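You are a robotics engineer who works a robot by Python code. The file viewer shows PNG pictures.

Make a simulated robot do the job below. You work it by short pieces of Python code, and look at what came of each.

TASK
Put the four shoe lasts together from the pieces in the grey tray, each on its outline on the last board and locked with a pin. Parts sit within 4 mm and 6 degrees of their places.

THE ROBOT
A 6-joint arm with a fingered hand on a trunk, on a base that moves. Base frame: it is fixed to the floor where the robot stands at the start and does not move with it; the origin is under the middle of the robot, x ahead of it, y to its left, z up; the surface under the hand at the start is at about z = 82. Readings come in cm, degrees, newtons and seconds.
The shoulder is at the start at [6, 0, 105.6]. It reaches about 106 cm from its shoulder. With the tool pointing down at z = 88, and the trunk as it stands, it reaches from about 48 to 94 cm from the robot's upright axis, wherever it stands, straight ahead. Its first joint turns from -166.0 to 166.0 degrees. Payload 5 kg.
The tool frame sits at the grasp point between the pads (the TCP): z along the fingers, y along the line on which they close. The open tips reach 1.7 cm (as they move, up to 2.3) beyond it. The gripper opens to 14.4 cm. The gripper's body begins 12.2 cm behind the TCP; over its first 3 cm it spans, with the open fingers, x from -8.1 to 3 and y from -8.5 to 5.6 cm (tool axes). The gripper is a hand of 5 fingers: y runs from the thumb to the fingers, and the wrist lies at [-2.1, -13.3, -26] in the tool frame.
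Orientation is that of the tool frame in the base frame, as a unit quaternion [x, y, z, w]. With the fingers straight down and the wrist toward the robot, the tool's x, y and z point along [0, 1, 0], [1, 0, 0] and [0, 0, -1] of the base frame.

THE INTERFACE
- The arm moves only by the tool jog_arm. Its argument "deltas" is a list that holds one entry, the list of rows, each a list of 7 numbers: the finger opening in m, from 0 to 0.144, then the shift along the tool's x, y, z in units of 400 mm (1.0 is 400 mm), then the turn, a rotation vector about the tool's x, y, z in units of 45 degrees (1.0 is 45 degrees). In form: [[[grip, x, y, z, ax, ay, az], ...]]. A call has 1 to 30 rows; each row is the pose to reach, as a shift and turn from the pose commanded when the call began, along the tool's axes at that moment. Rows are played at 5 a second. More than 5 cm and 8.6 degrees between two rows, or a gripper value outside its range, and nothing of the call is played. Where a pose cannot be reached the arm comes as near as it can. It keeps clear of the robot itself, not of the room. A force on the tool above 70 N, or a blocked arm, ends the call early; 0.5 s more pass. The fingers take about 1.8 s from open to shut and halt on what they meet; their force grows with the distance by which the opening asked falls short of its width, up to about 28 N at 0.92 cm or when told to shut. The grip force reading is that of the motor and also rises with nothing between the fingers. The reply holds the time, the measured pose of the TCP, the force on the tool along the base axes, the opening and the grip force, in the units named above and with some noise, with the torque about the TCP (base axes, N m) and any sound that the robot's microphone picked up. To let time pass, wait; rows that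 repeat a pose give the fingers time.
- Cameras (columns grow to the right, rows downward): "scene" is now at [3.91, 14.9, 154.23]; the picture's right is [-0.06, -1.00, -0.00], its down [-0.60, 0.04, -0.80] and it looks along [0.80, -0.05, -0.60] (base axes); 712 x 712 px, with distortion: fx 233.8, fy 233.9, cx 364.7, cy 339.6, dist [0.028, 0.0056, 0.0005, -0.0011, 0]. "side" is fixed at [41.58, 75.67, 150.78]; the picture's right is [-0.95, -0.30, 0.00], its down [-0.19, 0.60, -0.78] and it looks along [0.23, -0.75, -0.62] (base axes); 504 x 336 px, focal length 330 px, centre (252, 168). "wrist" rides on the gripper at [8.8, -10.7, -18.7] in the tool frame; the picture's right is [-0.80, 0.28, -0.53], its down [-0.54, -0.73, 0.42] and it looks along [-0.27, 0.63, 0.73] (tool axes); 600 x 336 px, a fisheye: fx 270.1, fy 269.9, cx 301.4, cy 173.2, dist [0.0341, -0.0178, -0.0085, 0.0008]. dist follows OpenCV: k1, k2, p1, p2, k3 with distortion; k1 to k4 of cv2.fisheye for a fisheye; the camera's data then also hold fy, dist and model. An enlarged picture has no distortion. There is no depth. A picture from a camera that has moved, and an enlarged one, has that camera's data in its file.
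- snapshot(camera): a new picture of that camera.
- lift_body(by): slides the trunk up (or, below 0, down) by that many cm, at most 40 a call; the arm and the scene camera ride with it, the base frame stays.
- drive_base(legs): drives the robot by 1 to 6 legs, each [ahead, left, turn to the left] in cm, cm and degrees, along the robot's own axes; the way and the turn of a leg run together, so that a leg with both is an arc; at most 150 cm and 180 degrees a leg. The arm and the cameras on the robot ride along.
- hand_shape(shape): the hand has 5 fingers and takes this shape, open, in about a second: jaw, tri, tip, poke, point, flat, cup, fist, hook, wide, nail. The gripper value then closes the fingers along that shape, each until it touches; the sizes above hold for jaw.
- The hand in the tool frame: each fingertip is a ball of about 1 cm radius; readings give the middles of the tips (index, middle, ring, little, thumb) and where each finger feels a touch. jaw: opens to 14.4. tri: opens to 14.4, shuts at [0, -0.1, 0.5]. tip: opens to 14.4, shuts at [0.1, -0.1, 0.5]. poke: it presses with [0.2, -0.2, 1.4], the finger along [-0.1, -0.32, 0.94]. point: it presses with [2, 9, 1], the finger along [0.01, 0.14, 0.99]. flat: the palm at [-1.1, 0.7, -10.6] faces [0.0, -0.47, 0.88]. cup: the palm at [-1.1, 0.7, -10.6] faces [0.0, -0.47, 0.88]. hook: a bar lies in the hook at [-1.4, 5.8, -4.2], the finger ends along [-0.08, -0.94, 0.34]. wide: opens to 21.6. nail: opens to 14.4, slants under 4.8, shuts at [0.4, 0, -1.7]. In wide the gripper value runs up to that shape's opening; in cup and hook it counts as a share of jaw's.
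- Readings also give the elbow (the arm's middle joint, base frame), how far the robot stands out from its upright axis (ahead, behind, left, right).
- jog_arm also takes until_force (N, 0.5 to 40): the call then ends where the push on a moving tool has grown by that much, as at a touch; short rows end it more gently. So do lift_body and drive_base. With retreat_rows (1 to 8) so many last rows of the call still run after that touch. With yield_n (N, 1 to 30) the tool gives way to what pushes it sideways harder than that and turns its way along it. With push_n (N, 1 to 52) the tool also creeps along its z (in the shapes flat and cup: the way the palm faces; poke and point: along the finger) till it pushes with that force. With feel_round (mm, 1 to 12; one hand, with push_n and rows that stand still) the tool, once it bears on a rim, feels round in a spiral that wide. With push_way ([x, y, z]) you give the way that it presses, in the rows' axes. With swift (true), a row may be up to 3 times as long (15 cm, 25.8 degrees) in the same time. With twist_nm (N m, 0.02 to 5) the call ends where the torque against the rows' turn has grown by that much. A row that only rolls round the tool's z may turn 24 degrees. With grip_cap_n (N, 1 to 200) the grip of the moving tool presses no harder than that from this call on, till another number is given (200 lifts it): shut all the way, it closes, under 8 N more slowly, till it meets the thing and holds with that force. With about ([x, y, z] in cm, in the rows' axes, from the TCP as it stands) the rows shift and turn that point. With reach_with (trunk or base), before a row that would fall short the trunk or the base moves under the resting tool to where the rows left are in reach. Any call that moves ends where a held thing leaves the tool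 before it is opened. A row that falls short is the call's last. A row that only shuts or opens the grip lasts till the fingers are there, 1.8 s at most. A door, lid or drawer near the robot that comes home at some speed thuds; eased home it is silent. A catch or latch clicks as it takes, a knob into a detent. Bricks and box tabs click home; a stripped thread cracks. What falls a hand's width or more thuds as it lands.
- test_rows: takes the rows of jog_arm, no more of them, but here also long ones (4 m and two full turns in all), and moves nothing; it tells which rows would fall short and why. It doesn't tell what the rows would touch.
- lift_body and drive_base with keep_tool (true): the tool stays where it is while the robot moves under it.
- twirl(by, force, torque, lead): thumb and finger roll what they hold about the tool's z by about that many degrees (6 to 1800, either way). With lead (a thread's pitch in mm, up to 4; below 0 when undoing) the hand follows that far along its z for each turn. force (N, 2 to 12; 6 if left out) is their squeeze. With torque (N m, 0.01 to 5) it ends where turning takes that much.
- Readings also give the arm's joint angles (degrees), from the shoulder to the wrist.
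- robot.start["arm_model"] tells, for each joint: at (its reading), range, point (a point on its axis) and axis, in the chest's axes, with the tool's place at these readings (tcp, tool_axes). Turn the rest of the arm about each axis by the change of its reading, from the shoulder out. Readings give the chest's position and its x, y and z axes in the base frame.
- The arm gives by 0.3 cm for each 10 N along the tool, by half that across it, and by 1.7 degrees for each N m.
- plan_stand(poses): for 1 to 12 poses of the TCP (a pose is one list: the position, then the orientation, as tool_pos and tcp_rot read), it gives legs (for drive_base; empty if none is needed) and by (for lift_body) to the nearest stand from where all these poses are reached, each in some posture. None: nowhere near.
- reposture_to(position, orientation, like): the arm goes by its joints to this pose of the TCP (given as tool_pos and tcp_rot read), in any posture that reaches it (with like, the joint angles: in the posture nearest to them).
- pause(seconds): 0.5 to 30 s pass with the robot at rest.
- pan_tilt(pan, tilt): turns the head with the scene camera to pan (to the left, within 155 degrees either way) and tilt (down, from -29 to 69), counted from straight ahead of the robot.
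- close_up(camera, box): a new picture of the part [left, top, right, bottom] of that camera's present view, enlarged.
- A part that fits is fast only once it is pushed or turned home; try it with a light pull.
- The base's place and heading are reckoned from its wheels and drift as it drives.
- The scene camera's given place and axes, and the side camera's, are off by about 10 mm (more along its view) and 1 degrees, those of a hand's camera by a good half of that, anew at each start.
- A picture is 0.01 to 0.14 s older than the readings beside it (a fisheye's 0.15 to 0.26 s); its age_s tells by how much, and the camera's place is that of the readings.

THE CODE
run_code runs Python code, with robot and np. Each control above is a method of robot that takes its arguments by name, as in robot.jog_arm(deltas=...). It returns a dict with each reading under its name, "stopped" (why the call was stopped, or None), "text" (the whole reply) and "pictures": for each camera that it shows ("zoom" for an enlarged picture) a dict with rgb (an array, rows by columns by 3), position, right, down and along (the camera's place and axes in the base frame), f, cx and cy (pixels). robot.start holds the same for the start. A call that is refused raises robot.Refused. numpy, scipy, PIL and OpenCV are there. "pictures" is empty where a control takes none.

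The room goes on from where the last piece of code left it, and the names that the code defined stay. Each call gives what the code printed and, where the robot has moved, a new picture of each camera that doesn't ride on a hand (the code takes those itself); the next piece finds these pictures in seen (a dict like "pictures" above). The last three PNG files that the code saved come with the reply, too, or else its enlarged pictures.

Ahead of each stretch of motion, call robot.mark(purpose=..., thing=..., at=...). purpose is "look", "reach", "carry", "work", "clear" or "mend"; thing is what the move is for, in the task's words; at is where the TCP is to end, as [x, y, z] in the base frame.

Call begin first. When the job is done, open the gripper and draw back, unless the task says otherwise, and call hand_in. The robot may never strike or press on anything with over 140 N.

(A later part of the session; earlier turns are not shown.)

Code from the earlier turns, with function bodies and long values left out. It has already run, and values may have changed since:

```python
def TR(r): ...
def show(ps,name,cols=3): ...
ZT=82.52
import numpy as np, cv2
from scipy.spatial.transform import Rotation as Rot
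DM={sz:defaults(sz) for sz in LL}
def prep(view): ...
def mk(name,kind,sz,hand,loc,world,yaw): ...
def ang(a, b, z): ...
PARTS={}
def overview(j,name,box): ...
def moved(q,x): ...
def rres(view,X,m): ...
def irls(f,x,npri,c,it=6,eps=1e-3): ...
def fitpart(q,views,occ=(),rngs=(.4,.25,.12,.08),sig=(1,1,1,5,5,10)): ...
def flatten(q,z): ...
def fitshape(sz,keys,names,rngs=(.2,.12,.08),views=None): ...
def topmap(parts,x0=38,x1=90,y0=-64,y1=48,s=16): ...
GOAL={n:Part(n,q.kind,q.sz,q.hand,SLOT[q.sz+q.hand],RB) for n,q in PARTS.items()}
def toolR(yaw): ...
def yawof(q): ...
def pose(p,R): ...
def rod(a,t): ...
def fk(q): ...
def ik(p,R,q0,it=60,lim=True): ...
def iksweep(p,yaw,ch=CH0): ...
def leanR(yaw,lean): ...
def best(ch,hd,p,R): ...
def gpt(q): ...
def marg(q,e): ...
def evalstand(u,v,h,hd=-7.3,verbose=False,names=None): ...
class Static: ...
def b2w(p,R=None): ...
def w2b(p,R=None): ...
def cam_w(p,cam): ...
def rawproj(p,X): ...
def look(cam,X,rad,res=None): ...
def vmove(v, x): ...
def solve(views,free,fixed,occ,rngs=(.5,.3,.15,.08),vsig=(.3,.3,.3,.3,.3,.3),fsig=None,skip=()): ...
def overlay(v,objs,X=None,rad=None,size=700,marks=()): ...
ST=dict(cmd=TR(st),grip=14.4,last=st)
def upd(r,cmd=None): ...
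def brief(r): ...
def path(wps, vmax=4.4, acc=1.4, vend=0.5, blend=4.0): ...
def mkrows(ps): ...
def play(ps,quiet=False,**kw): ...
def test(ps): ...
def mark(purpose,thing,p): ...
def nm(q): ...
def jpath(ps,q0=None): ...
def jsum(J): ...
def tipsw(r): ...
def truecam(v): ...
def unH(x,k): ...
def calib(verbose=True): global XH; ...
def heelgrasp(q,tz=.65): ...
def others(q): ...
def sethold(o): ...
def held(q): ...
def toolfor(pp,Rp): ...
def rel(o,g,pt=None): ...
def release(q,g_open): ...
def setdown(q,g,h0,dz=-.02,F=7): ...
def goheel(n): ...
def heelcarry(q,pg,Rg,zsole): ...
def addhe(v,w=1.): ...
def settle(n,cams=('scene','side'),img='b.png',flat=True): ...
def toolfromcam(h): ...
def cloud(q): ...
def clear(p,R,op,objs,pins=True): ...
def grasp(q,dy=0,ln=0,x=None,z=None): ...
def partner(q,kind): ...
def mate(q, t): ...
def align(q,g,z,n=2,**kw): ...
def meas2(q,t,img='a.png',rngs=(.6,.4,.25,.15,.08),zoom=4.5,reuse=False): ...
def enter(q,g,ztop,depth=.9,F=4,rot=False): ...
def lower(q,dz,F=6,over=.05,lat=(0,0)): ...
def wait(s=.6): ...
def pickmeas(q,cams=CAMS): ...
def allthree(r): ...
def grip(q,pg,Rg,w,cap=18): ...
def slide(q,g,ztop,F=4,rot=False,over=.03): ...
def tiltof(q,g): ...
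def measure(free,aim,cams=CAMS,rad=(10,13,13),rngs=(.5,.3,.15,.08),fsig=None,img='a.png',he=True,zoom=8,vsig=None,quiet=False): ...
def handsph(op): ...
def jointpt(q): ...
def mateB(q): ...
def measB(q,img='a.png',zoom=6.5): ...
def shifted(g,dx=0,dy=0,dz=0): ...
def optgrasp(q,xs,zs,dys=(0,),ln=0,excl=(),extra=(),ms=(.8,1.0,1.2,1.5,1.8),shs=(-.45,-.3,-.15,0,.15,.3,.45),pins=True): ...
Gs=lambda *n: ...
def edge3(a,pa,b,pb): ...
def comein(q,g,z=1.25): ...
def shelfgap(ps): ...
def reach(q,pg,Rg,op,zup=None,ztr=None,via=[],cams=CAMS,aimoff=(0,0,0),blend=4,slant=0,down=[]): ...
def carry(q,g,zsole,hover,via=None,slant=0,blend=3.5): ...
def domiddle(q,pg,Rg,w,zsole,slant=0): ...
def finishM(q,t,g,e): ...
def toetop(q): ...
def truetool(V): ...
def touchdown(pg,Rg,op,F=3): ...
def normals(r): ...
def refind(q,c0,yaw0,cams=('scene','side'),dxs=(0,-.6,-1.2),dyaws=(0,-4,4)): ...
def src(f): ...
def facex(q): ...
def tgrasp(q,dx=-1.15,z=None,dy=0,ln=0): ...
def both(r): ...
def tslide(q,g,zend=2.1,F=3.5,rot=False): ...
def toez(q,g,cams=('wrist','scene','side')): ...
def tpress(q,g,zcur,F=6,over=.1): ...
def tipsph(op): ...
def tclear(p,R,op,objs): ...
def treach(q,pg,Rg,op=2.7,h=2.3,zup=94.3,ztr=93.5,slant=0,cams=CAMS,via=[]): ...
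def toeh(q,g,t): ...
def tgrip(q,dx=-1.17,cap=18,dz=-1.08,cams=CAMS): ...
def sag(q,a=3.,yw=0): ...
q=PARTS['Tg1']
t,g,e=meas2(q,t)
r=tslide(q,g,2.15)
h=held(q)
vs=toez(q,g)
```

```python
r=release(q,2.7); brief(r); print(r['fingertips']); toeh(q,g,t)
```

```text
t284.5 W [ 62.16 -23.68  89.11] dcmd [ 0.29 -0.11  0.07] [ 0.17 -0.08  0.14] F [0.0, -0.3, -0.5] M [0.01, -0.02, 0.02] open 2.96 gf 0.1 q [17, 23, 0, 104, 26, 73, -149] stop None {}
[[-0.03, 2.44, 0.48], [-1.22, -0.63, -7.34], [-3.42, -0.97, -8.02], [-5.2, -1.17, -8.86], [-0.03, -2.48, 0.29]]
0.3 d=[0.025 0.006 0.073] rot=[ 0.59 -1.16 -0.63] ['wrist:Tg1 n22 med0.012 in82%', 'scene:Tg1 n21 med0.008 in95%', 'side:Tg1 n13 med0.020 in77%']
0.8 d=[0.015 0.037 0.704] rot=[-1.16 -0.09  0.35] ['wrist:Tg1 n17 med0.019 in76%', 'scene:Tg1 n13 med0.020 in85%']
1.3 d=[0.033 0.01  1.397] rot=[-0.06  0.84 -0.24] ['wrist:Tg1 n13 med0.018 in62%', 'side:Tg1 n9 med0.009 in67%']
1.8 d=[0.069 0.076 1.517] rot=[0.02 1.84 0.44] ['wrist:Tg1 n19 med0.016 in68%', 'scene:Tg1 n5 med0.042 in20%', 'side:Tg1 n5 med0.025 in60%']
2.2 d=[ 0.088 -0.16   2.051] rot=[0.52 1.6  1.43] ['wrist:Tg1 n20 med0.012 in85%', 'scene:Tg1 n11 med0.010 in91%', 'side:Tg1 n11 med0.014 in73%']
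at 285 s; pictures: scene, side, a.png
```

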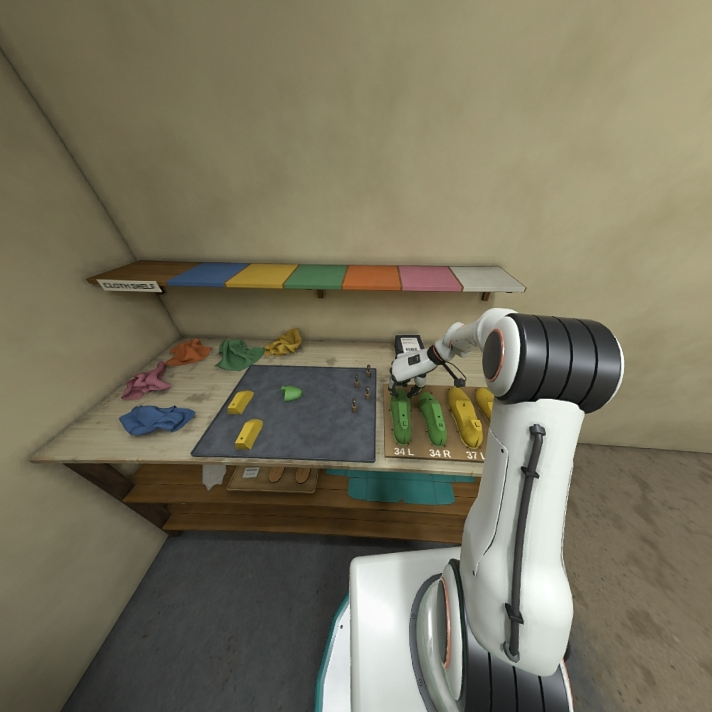

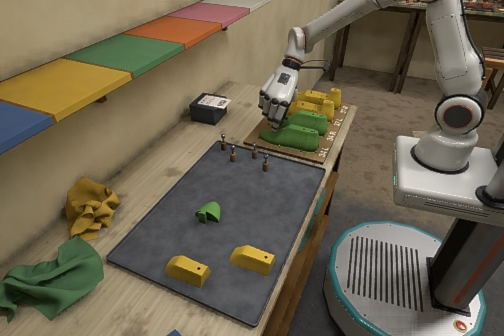

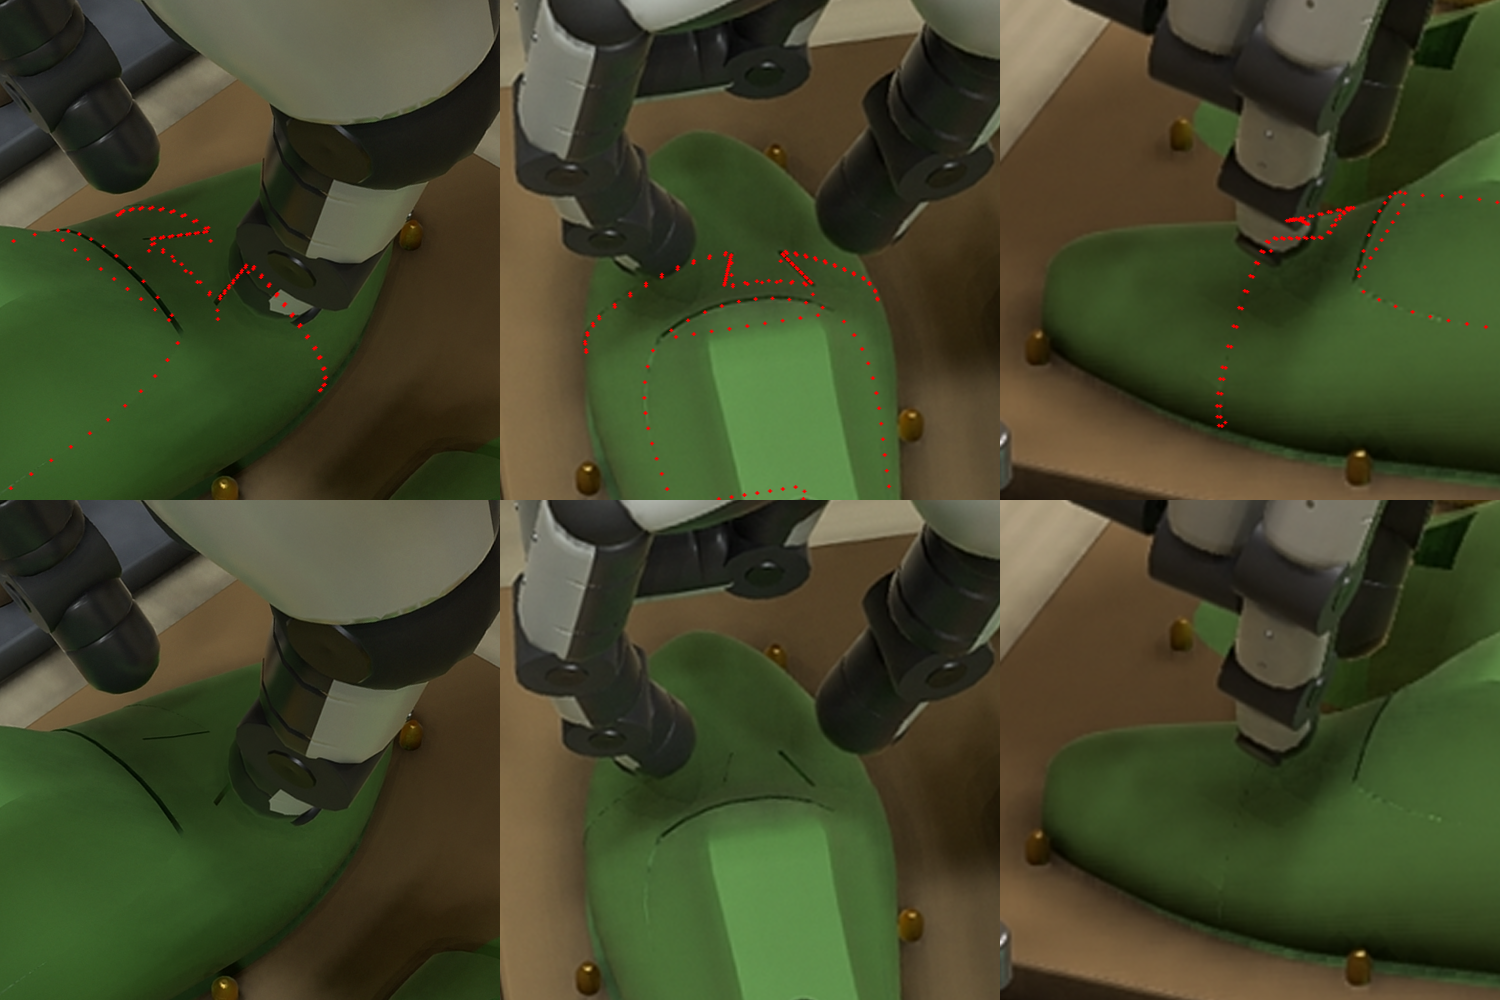

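```python
PARTS[q.name]=g.copy()
q=PARTS['Tg2']; V,O=measure([q],q.w(q.cen()),cams=('scene','side'),rngs=(.4,.25,.15,.08),fsig=[(.5,.5,.02,.1,.1,5)],img=None); print(rel(O[0],q)); q=O[0]; flatten(q,ZT); PARTS['Tg2']=q
pg,Rg=tgrasp(q,ln=0); print(pg)
V=treach(q,pg,Rg,zup=93.,ztr=92.3)
```

```text
scene:Tg2 n57 med0.011 in88% | side:Tg2 n90 med0.013 in84% | scene:fixed n1 med9.000 d=[ 0.07  0.21  0.2   0.05  0.03 -0.04] | side:fixed n11 med0.004 d=[-0.   -0.01  0.    0.    0.    0.  ]
Tg2 T34R c=[71.13 17.94 83.98] ypr=[-9.333e+01 -1.000e-02  1.000e-02] sd [0.04 0.03 0.02 0.1  0.1  0.27]
d=[ 0.02   0.005 -0.001] rot=[ 0.01 -0.01  0.03]
[71.81723951 20.77559147 85.79581441]
16 end [-40.  42.  76. -51.  48.  56.] min [ -40.   13.   75.  -51.   20. -148.] max [ 17.  42. 112.  41.  75.  56.] maxstep 35 err 0.01 sv 4.2 shelf 15.2 {'Tg2': 1.04}
t289.1 W [71.79 20.63 88.21] dcmd [-0.03 -0.15  0.11] [ 0.14 -0.13 -0.16] F [0.1, 0.3, -0.7] M [0.02, 0.01, -0.02] open 2.97 gf 0.0 q [-40, 41, 0, 76, -51, 47, 56] stop None {}
[[0.13, 2.36, 0.47], [-1.18, -0.61, -6.69], [-3.5, -0.96, -7.78], [-5.11, -1.18, -8.68], [-0.03, -2.48, 0.29]]
wrist:Tg2 n77 med0.008 in88% | scene:Tg2 n41 med0.013 in90% | side:Tg2 n73 med0.010 in84% | wrist:fixed n1 med9.000 d=[ 0.06 -0.17 -0.1   0.05  0.05  0.02] | scene:fixed n1 med9.000 d=[ 0.1   0.22  0.16  0.02  0.07 -0.03] | side:fixed n11 med0.005 d=[-0.   -0.01  0.    0.    0.    0.  ]
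Tg2 T34R c=[71.13 17.93 83.98] ypr=[-9.328e+01 -1.000e-02  1.000e-02] sd [0.04 0.03 0.02 0.1  0.1  0.25]
d=[0.007 0.004 0.001] rot=[ 0.01 -0.01  0.05]
[array([-1.03,  2.34,  5.22]), array([-0.88, -2.5 ,  5.39])]
at 289 s; pictures: scene, side, a.png
```

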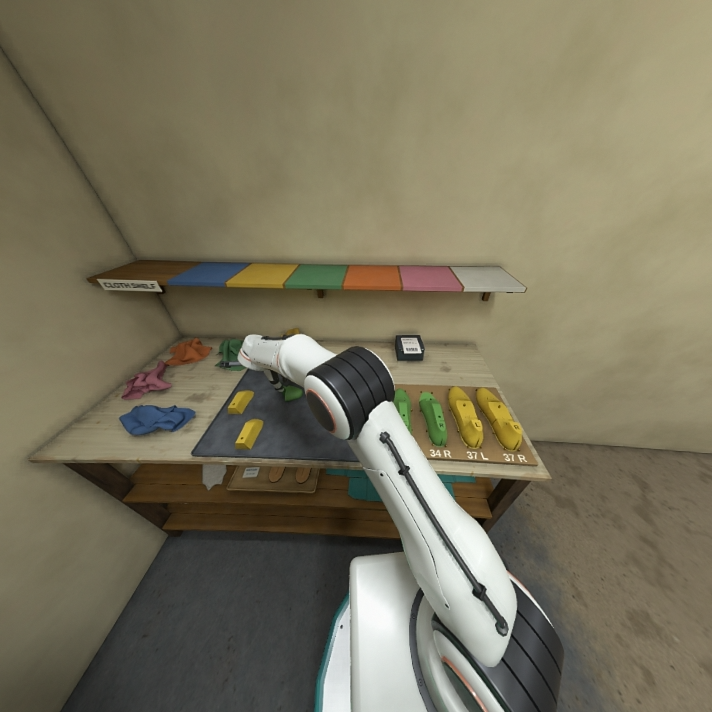

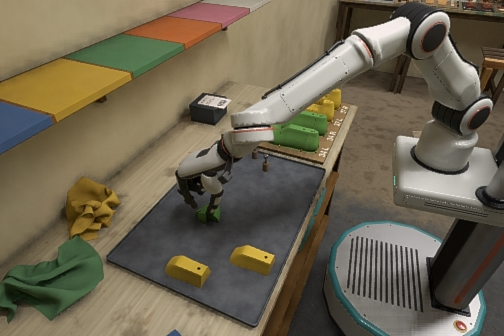

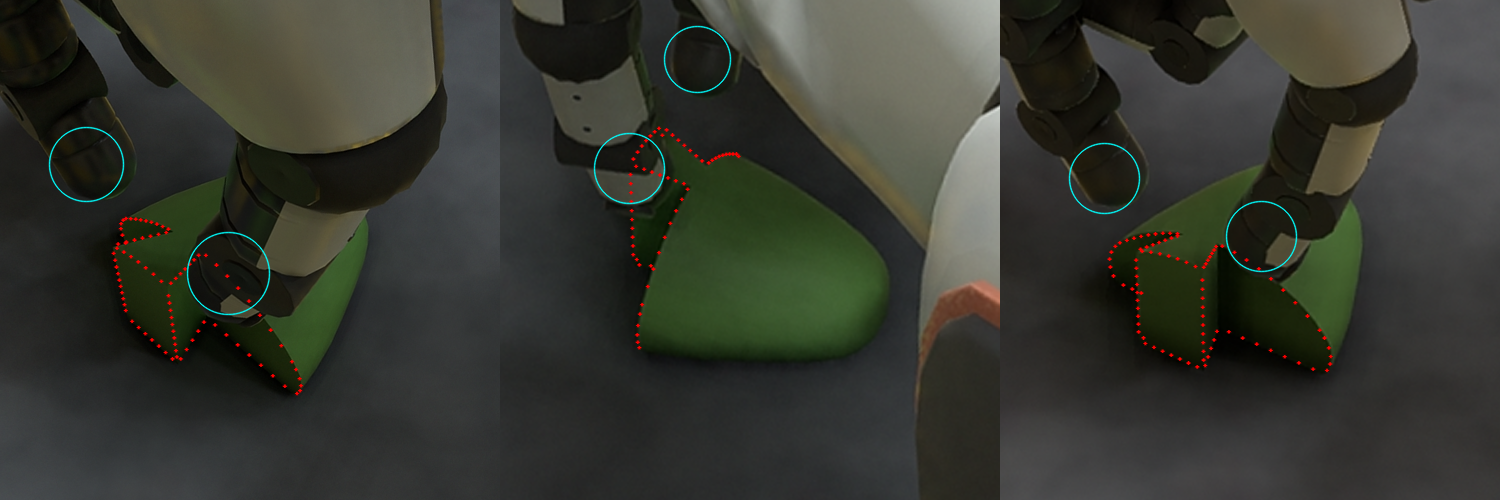

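```python
q=PARTS['Tg2']; o=tgrip(q,dx=-1.2)
```

```text
t292.2 W [71.96 20.96 85.76] dcmd [ 0.05 -0.05  0.02] [ 0.14 -0.13 -0.16] F [0.1, 0.0, 0.7] M [-0.02, -0.02, -0.01] open 1.58 gf 8.1 q [-40, 43, 0, 76, -52, 45, 59] stop None {'touch': [[0.33, 1.03, 0.49], None, None, None, [0.21, -1.07, 0.4]]}
t292.7 W [71.96 20.96 85.78] dcmd [ 0.05 -0.05  0.04] [ 0.14 -0.13 -0.16] F [-0.4, -0.1, 1.5] M [0.01, -0.01, -0.01] open 1.46 gf 8.3 q [-40, 43, 0, 76, -52, 45, 59] stop None {'touch': [[0.35, 1.08, 0.61], None, None, None, [0.24, -0.95, 0.37]]}
wrist:Tg2 n50 med0.009 in90% | scene:Tg2 n35 med0.012 in89% | side:Tg2 n64 med0.013 in86% | wrist:fixed n1 med9.000 d=[ 0.09 -0.16 -0.02  0.02  0.02  0.  ] | scene:fixed n1 med9.000 d=[ 0.08  0.25  0.18  0.   -0.    0.02] | side:fixed n11 med0.005 d=[-0.   -0.01  0.    0.    0.    0.  ]
Tg2 T34R c=[71.24 17.92 84.02] ypr=[-92.18   0.39   0.83] sd [0.08 0.13 0.16 0.42 0.36 0.29]
d=[0.001 0.104 0.047] rot=[0.83 0.4  1.1 ]
[array([-1.23,  1.8 ,  2.56]), array([-1.34, -1.82,  2.82])]
at 293 s; pictures: scene, side, a.png
```

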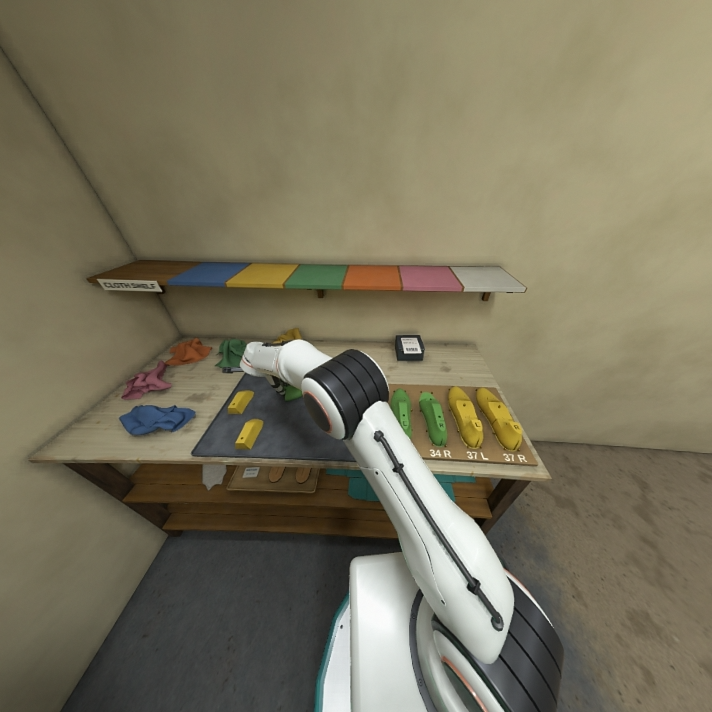

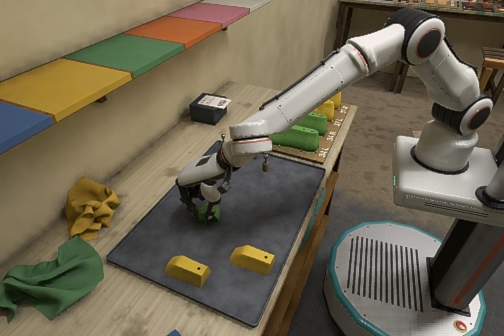

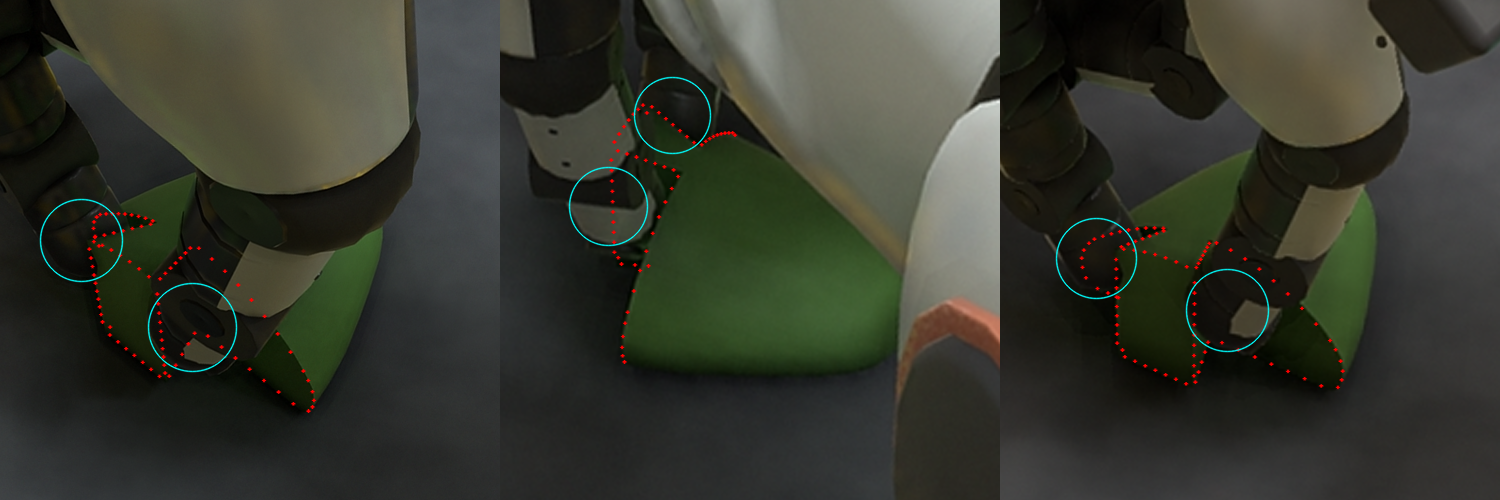

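```python
r=ST['last']; print(r['text']); normals(r)
p,R=b2w(*TR(r)); o=PARTS['Tg2']
for i in (0,4): print((o.R.T@(p+R@r['touch'][i]-o.p)-[facex(o),DM['34']['fo'],0]).round(2))
```

```text
t: 292.7
tool_pos: [72.02, 21.26, 85.92]
tcp_rot: [0.729, 0.685, 0.002, 0.0]
force: [-0.4, -0.1, 1.5]
mean force: [-0.19, -0.12, -0.02]
moment: [0.01, -0.01, -0.01]
opening: 1.46
grasp_force: 8.3
shape: tip
fingertips: [[0.02, 1.7, 0.6], [-1.26, -0.53, -8.06], [-3.66, -0.92, -9.27], [-5.14, -0.92, -9.84], [0.04, -1.93, 0.38]]
touch: [[0.35, 1.08, 0.61], -, -, -, [0.24, -0.95, 0.37]]
joint angles: [-39.8, 43.1, 0.0, 76.1, -52.4, 45.4, 58.7]
elbow: [29.23, -4.36, 128.72]
trunk travel left (down, up): [-46.5, 12.5]
robot x, y, heading: [2.42, -21.3, -0.1]
stands out: [75.4, 31.9, 54.3, 31.9]
chest position: [2.65, -21.6, 105.59]
chest axes: [[1.0, -0.0031, -0.0013], [0.0031, 1.0, -0.0017], [0.0013, 0.0017, 1.0]]
head pan, tilt: [-3.7, 36.9]
0 down 1 plan 28 len 0.70
4 down -1 plan 12 len 1.00
[-1.58  1.19  2.55]
[-1.51 -0.84  2.82]
at 293 s; pictures: none, as the robot has not moved
```

```python
q=PARTS['Tg2']; pc,Rc=b2w(*ST['cmd']); D=q.R@[.3,0,0]+[0,0,.18]; mark('mend',nm(q),pc+D)
r=play([(pc,Rc,2.4),(pc+D*.5,Rc,2.4),(pc+D,Rc,2.4),(pc+D,Rc,0)],grip_cap_n=18); print(r['fingertips'])
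if not both(r) or r['grasp_force']<15: r=wait(.5); brief(r)
V,O=measure([q],q.w(q.cen()),img=None,rngs=(.4,.25,.15,.08)); print(rel(O[0],q)); sethold(O[0])
tw=tipsw(r); print([(O[0].R.T@(tw[i]-O[0].p)-[facex(q),DM['34']['fo'],0]).round(2) for i in (0,4)])
show([overlay(v,[O[0]],rad=6,size=500,marks=[(tw[i],.95) for i in (0,4)]) for v in V],'a.png',len(V))
```

```text
t295.7 W [72.1  20.6  85.98] dcmd [ 0.2  -0.12  0.06] [ 0.14 -0.13 -0.16] F [-0.9, -0.4, 0.0] M [0.0, 0.0, -0.03] open 1.64 gf 16.7 q [-40, 43, 0, 76, -52, 45, 58] stop None {'touch': [[0.26, 0.84, 0.52], None, None, None, [0.25, -1.05, 0.35]]}
[[0.17, 1.52, 0.51], [-1.21, -0.51, -7.61], [-3.56, -0.98, -8.66], [-5.01, -0.99, -9.43], [0.02, -1.79, 0.36]]
wrist:Tg2 n49 med0.010 in84% | scene:Tg2 n13 med0.020 in69% | side:Tg2 n60 med0.011 in85% | wrist:fixed n1 med9.000 d=[-0.01 -0.07  0.14 -0.02  0.05  0.09] | scene:fixed n1 med9.000 d=[ 0.05 -0.08  0.04 -0.01  0.01 -0.02] | side:fixed n11 med0.007 d=[-0.   -0.01  0.    0.    0.    0.  ]
Tg2 T34R c=[71.29 17.93 84.21] ypr=[-90.23   1.42  -0.51] sd [0.08 0.13 0.16 0.47 0.45 0.38]
d=[-0.005  0.05   0.183] rot=[-1.37  1.03  1.94]
[array([-0.97,  1.8 ,  2.67]), array([-1.01, -1.51,  2.78])]
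at 296 s; pictures: scene, side, a.png
```

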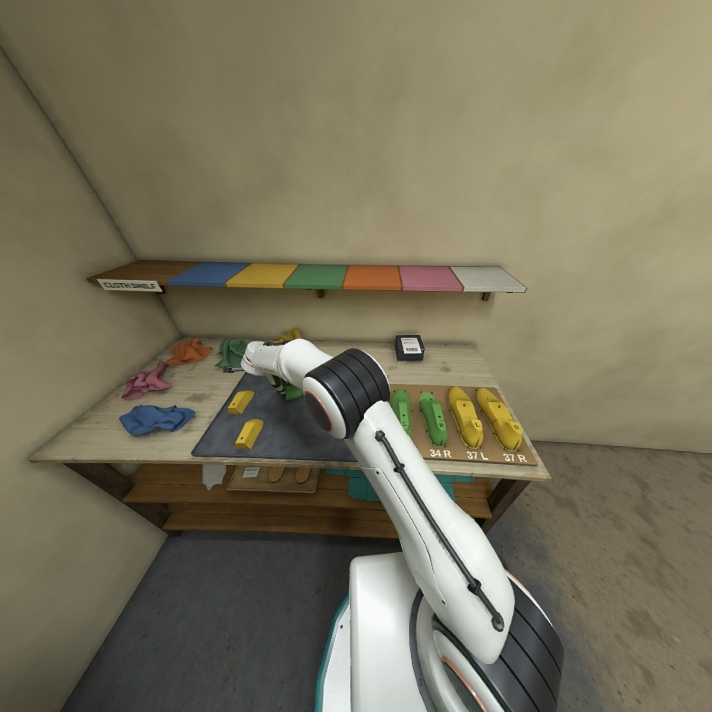

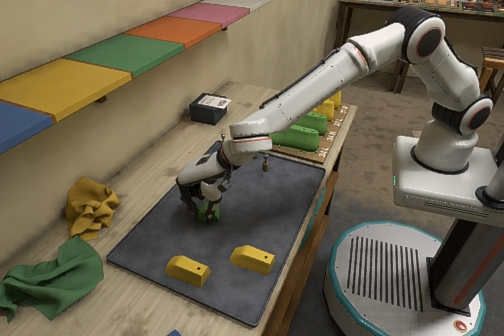

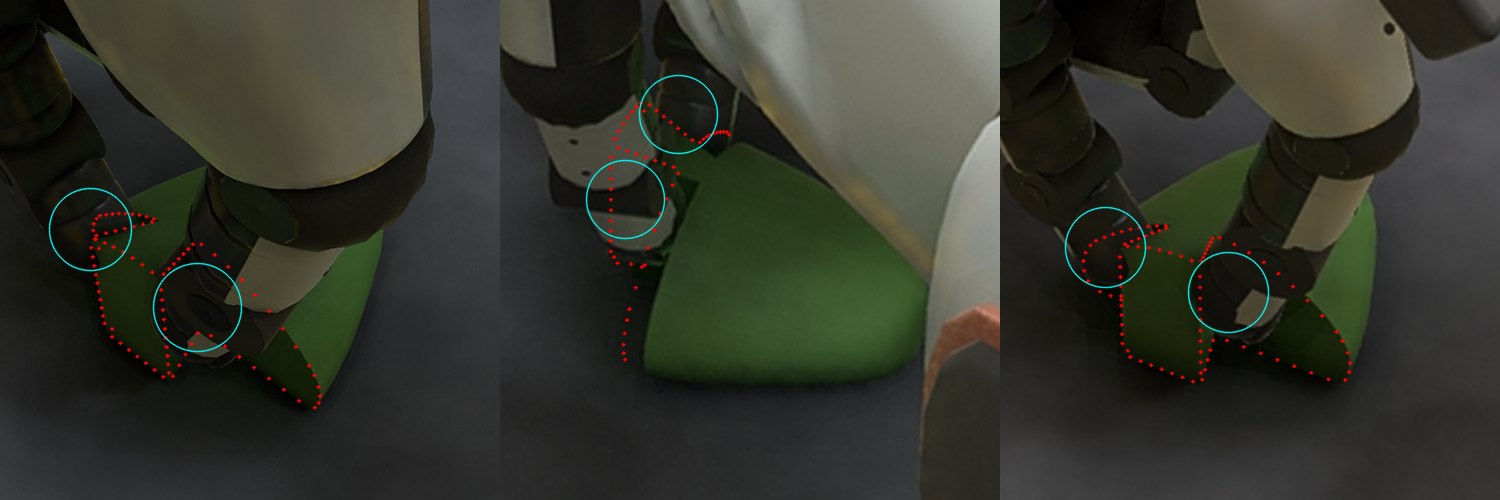

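```python
o=O[0].copy(); flatten(o,ZT)
V,O=measure([o],o.w(o.cen()),img=None,rngs=(.5,.3,.15,.08),fsig=[(.5,.5,.04,1,1,3)]); sethold(O[0])
q=PARTS['Tg2']; sag(q,2.8,-1.4); q=PARTS['Tg2']; t=partner(q,'M'); g=mate(q,t); print(rel(g,GOAL[q.name]))
from scipy.spatial.transform import Slerp
def mkvia(u,v,dx=0):
    def via(p0,R0,ph,Rh,zt):
        return [(np.r_[(p0+(ph-p0)*u)[:2],zt]+[dx,0,0],Slerp([0,1],Rot.from_matrix([R0,Rh]))(v).as_matrix(),0)]
    return via
h=held(q); p0,R0=b2w(*ST['cmd']); zt=p0[2]+91.2-h.p[2]; ph,Rh=toolfor(g.p+[0,0,toetop(q)+1],g.R)
for u,v,dx in ((.5,.5,0),(.3,.55,0),(.2,.6,0),(.3,.55,5),(.3,.6,6),(.15,.6,3)):
    ps=path([(np.r_[p0[:2],zt],R0,0)]+mkvia(u,v,dx)(p0,R0,ph,Rh,zt)+[(np.r_[ph[:2],zt],Rh,0),(ph,Rh,0)],blend=5); print(u,v,dx,len(ps),jsum(jpath(ps)),shelfgap(ps))
```

```text
wrist:Tg2 n51 med0.007 in78% | scene:Tg2 n34 med0.010 in91% | side:Tg2 n60 med0.013 in82% | wrist:fixed n1 med9.000 d=[ 0.08 -0.26 -0.06 -0.08  0.03  0.07] | scene:fixed n1 med9.000 d=[ 0.09  0.17  0.16  0.    0.01 -0.02] | side:fixed n11 med0.005 d=[-0.   -0.01  0.    0.   -0.    0.  ]
Tg2 T34R c=[71.4  17.73 83.98] ypr=[-90.13   0.98  -0.35] sd [0.04 0.04 0.04 0.39 0.37 0.31]
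d=[-0.064  0.114  0.   ] rot=[ 0.    0.   -0.36]
0.5 0.5 0 18 end [  26.   25.   96.   14.   86. -150.] min [ -40.   13.   75.  -52.   23. -150.] max [ 26.  42. 111.  36.  86.  57.] maxstep 30 err 0.01 sv 4.9 13.7
0.3 0.55 0 20 end [  26.   25.   96.   14.   86. -150.] min [ -40.   16.   75.  -52.   26. -150.] max [ 26.  42. 107.  34.  86.  57.] maxstep 26 err 0.01 sv 5.6 13.7
0.2 0.6 0 22 end [  26.   25.   96.   14.   86. -150.] min [ -40.   17.   75.  -52.   28. -150.] max [ 26.  42. 105.  34.  86.  57.] maxstep 22 err 0.01 sv 6.1 13.7
0.3 0.55 5 20 end [  26.   25.   96.   14.   86. -150.] min [ -40.   20.   75.  -52.   28. -150.] max [ 26.  42. 102.  32.  86.  57.] maxstep 24 err 0.01 sv 6.3 11.6
0.3 0.6 6 21 end [  26.   25.   96.   14.   86. -150.] min [ -40.   21.   75.  -52.   29. -150.] max [ 26.  42. 100.  31.  86.  57.] maxstep 23 err 0.00 sv 6.5 10.9
0.15 0.6 3 22 end [  26.   25.   96.   14.   86. -150.] min [ -40.   20.   75.  -52.   31. -150.] max [ 26.  42. 102.  32.  87.  57.] maxstep 21 err 0.01 sv 6.8 12.2
at 296 s; pictures: 1520_zoom.png, 1521_zoom.png, 1522_zoom.png
```

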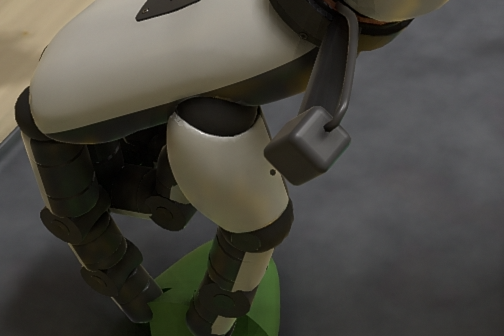

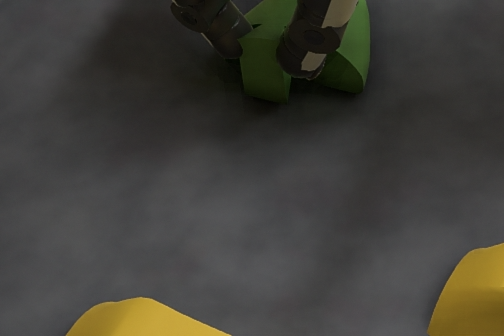

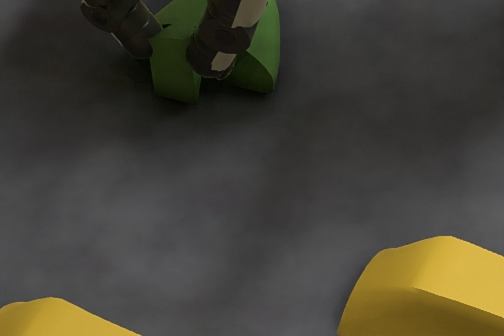

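```python
r=carry(q,g,91.3,toetop(q)+.9,via=mkvia(.27,.58,2),blend=4.); r=wait(.6); brief(r)
t,g,e=meas2(q,t)
```

```text
21 end [  26.   25.   96.   14.   86. -150.] min [ -40.   18.   75.  -52.   28. -150.] max [ 26.  42. 104.  33.  86.  57.] maxstep 24 err 0.01 sv 6.1 shelf 13.2 clear [5.0, 5.0, 5.0, 5.0, 5.0, 5.0, 5.0, 5.0, 5.0, 5.0, 2.0, 1.7, 1.8, 2.1, 3.9, 3.1, 3.2, 3.5, 2.3, 1.3, 0.9]
t301.1 W [ 60.8  -33.06  91.74] dcmd [ 0.27 -0.14  0.03] [ 0.03 -0.19 -0.03] F [0.5, 0.3, -0.2] M [0.05, 0.02, 0.0] open 1.52 gf 18.4 q [26, 26, 0, 96, 14, 86, -150] stop None {'touch': [[0.33, 0.85, 0.46], None, None, None, [0.25, -0.99, 0.37]]}
t301.7 W [ 60.81 -33.06  91.74] dcmd [ 0.28 -0.14  0.03] [ 0.03 -0.19 -0.03] F [0.2, -0.5, -0.2] M [-0.01, 0.02, 0.01] open 1.52 gf 18.4 q [26, 26, 0, 96, 14, 86, -150] stop None {'touch': [[0.33, 0.91, 0.5], None, None, None, [0.21, -1.02, 0.42]]}
wrist:Tg2 n56 med0.007 in86% | wrist:Mg1 n36 med0.008 in92% | scene:Tg2 n62 med0.012 in89% | scene:Mg1 n61 med0.016 in87% | side:Tg2 n46 med0.012 in85% | side:Mg1 n36 med0.011 in83% | wrist:fixed n176 med0.012 d=[ 0.1   0.1  -0.01 -0.19 -0.17 -0.09] | scene:fixed n397 med0.013 d=[-0.14  0.19  0.27  0.07  0.12 -0.02] | side:fixed n347 med0.013 d=[-0.02 -0.   -0.01  0.01 -0.   -0.  ]
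Tg2 T34R c=[ 63.38 -33.91  89.74] ypr=[-6.8   0.08 -1.35] sd [0.01 0.02 0.02 0.42 0.22 0.25]
Mg1 M34R c=[ 56.83 -33.45  85.44] ypr=[-6.54 -0.   -0.02] sd [0.01 0.01 0.01 0.1  0.09 0.18]
JOINT d=[-0.086 -0.195  4.825] rot=[-1.35  0.08  0.25]  partner d=[-0.077  0.132 -0.009] rot=[-0.02 -0.    0.72]
at 302 s; pictures: scene, side, a.png
```

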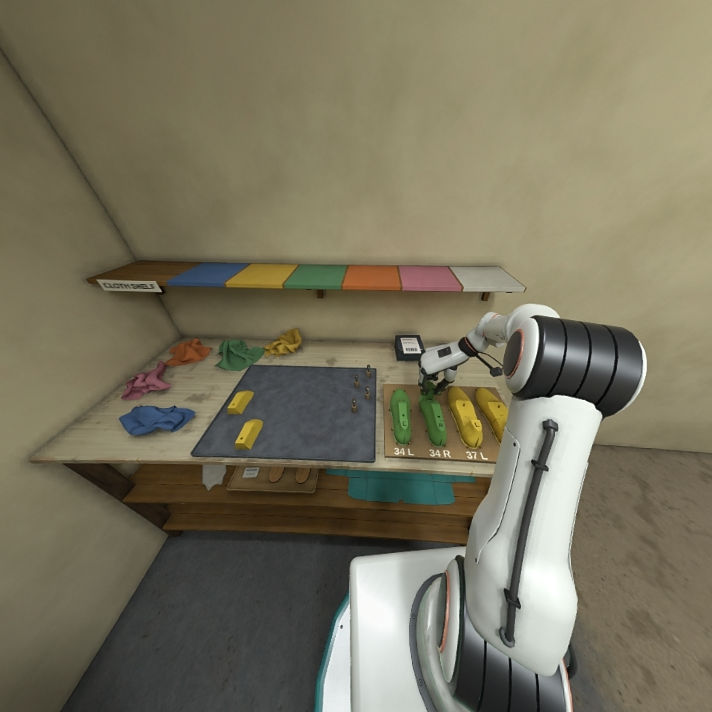

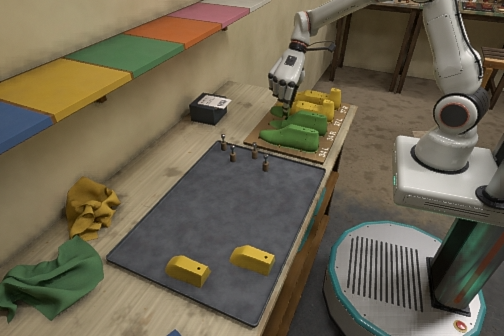

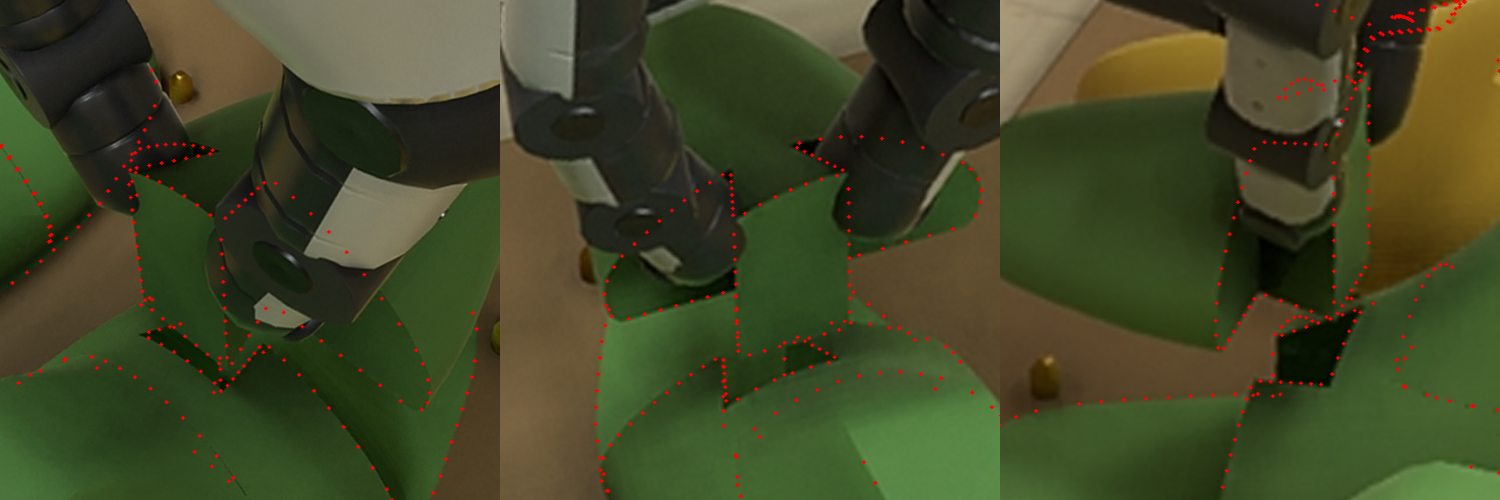

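```python
r=align(q,g,toetop(q)+.28,n=2,until_force=3); r=wait(.5); brief(r)
t,g,e=meas2(q,t)
```

```text
t302.4 W [ 60.82 -32.98  91.18] dcmd [ 0.19 -0.16 -0.01] [-0.25  0.2   0.13] F [0.5, 0.2, -0.7] M [0.01, 0.01, -0.01] open 1.52 gf 17.7 q [26, 26, 0, 95, 15, 86, -151] stop None {'touch': [[0.37, 0.94, 0.53], None, None, None, [0.21, -0.99, 0.36]]}
t302.9 W [ 60.81 -32.98  91.21] dcmd [ 0.18 -0.16  0.02] [-0.36  0.21  0.13] F [-0.9, 0.0, -1.2] M [0.01, -0.01, 0.0] open 1.52 gf 17.8 q [26, 26, 0, 95, 15, 86, -151] stop None {'touch': [[0.32, 0.95, 0.51], None, None, None, [0.17, -1.02, 0.4]]}
wrist:Tg2 n57 med0.009 in82% | wrist:Mg1 n36 med0.006 in92% | scene:Tg2 n61 med0.012 in84% | scene:Mg1 n57 med0.013 in84% | side:Tg2 n47 med0.016 in68% | side:Mg1 n32 med0.009 in78% | wrist:fixed n164 med0.010 d=[-0.03  0.07 -0.07 -0.23 -0.13 -0.08] | scene:fixed n401 med0.013 d=[-0.11  0.17  0.22 -0.    0.12 -0.04] | side:fixed n334 med0.012 d=[-0.02 -0.   -0.01  0.01 -0.   -0.  ]
Tg2 T34R c=[ 63.48 -33.94  89.21] ypr=[-6.84  0.24 -0.74] sd [0.01 0.02 0.02 0.42 0.22 0.24]
Mg1 M34R c=[ 56.83 -33.45  85.44] ypr=[-6.57 -0.   -0.02] sd [0.01 0.01 0.01 0.1  0.09 0.16]
JOINT d=[ 0.006 -0.187  4.305] rot=[-0.74  0.24  0.23]  partner d=[-0.073  0.128 -0.012] rot=[-0.02 -0.    0.7 ]
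at 303 s; pictures: scene, side, a.png
```

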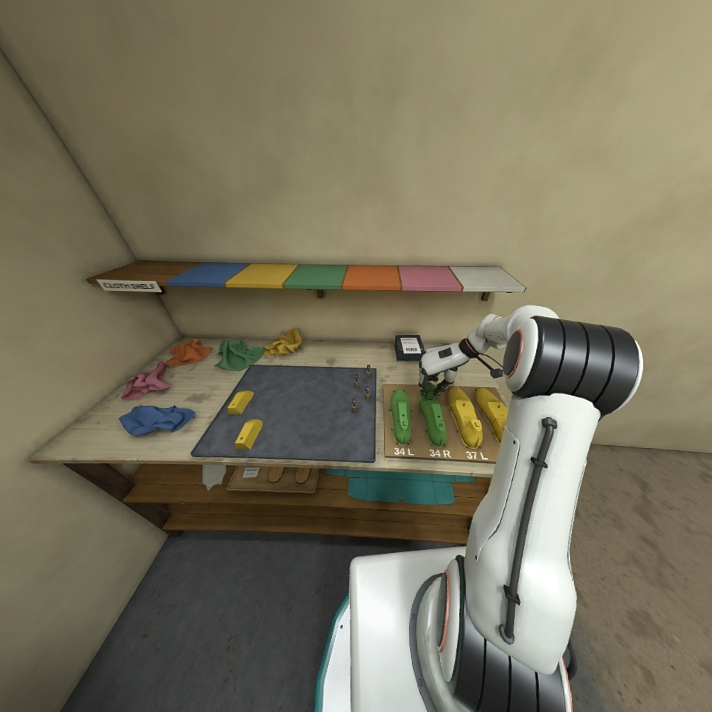

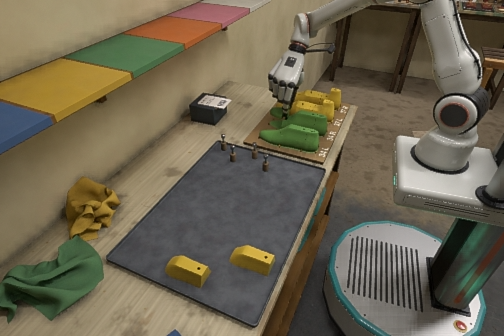

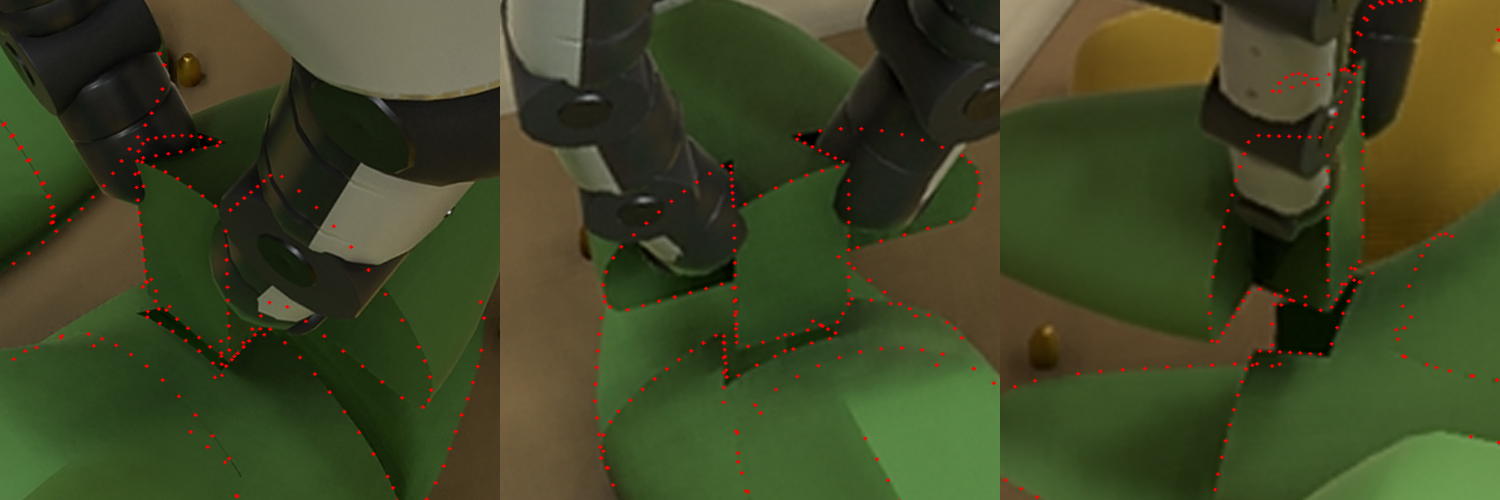

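```python
r=align(q,g,toetop(q)+.17,n=1,until_force=3); r=wait(.5); brief(r)
t,g,e=meas2(q,t)
```

```text
t303.6 W [ 60.78 -32.91  91.17] dcmd [ 0.15 -0.24  0.09] [ 0.06  0.1  -0.07] F [-0.6, -0.5, -1.2] M [0.04, 0.03, 0.0] open 1.52 gf 17.2 q [27, 26, 0, 96, 16, 86, -151] stop None {'touch': [[0.28, 0.86, 0.48], None, None, None, [0.19, -1.0, 0.4]]}
t304.1 W [ 60.77 -32.91  91.18] dcmd [ 0.14 -0.24  0.09] [ 0.06  0.1  -0.07] F [-0.4, -0.3, -1.5] M [-0.01, 0.02, 0.02] open 1.52 gf 18.1 q [27, 26, 0, 96, 16, 86, -151] stop None {'touch': [[0.29, 0.94, 0.59], None, None, None, [0.18, -1.06, 0.44]]}
wrist:Tg2 n55 med0.008 in85% | wrist:Mg1 n34 med0.005 in91% | scene:Tg2 n60 med0.011 in88% | scene:Mg1 n56 med0.013 in88% | side:Tg2 n47 med0.011 in83% | side:Mg1 n30 med0.016 in70% | wrist:fixed n163 med0.011 d=[ 0.01  0.04 -0.02 -0.18 -0.16 -0.08] | scene:fixed n405 med0.012 d=[-0.11  0.17  0.22 -0.01  0.12 -0.04] | side:fixed n337 med0.014 d=[-0.02 -0.   -0.01  0.01 -0.   -0.  ]
Tg2 T34R c=[ 63.41 -33.74  89.13] ypr=[-7.31 -0.03  0.52] sd [0.01 0.02 0.02 0.41 0.22 0.24]
Mg1 M34R c=[ 56.83 -33.45  85.44] ypr=[-6.56  0.   -0.03] sd [0.01 0.01 0.01 0.1  0.09 0.16]
JOINT d=[-0.069  0.053  4.223] rot=[ 0.52 -0.03 -0.25]  partner d=[-0.076  0.128 -0.018] rot=[-0.03 -0.    0.71]
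at 304 s; pictures: scene, side, a.png
```

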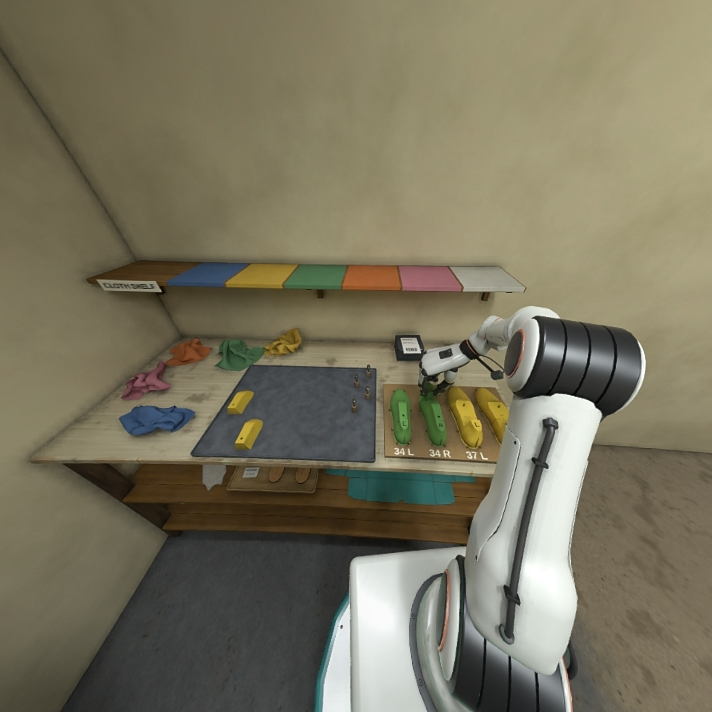

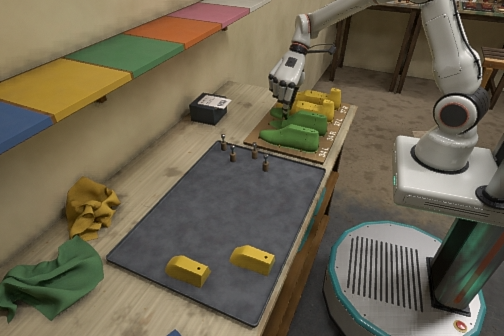

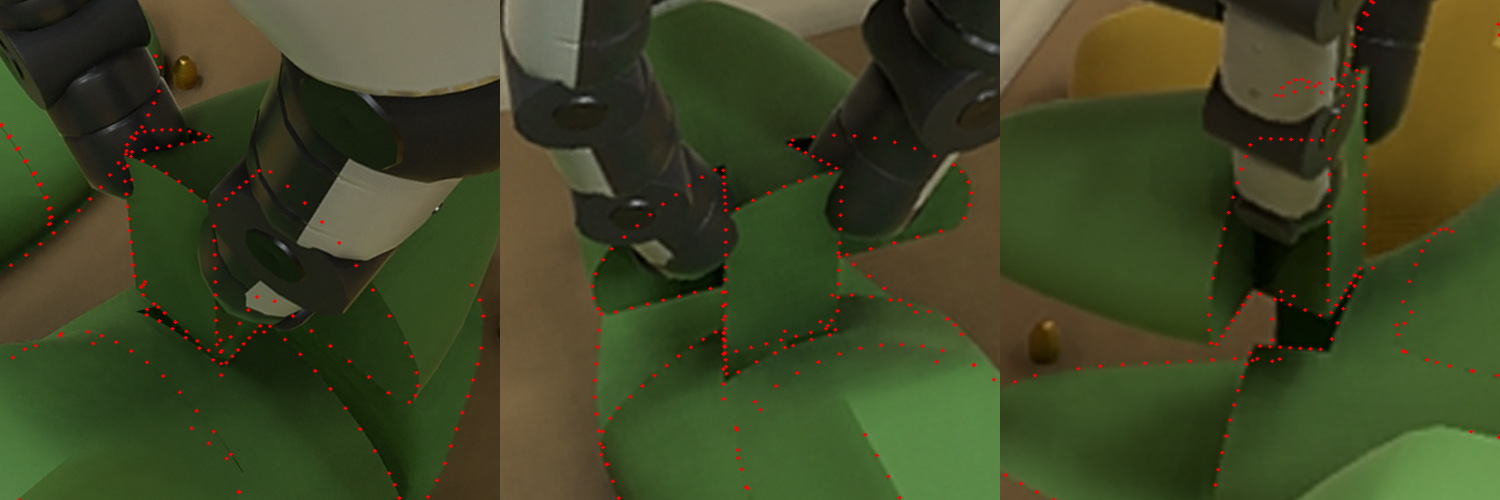

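```python
r=tslide(q,g,2.1); print(r['fingertips'])
h=held(q); vs=toez(q,g); show([overlay(v,[h,t],rad=5,size=500) for v in vs],'a.png',3)
```

```text
t306.9 W [ 60.9  -32.89  88.98] dcmd [ 0.21 -0.16  0.02] [ 0.07  0.22 -0.07] F [-1.0, 0.9, 0.0] M [0.05, 0.05, -0.03] open 1.52 gf 18.0 q [27, 28, 0, 96, 17, 84, -152] stop None {'touch': [[0.26, 0.9, 0.58], None, None, None, [0.23, -0.93, 0.37]]}
[[0.16, 1.59, 0.54], [-1.21, -0.37, -8.42], [-3.64, -0.6, -9.27], [-5.21, -0.81, -10.05], [-0.03, -1.82, 0.26]]
at 307 s; pictures: scene, side, a.png
```

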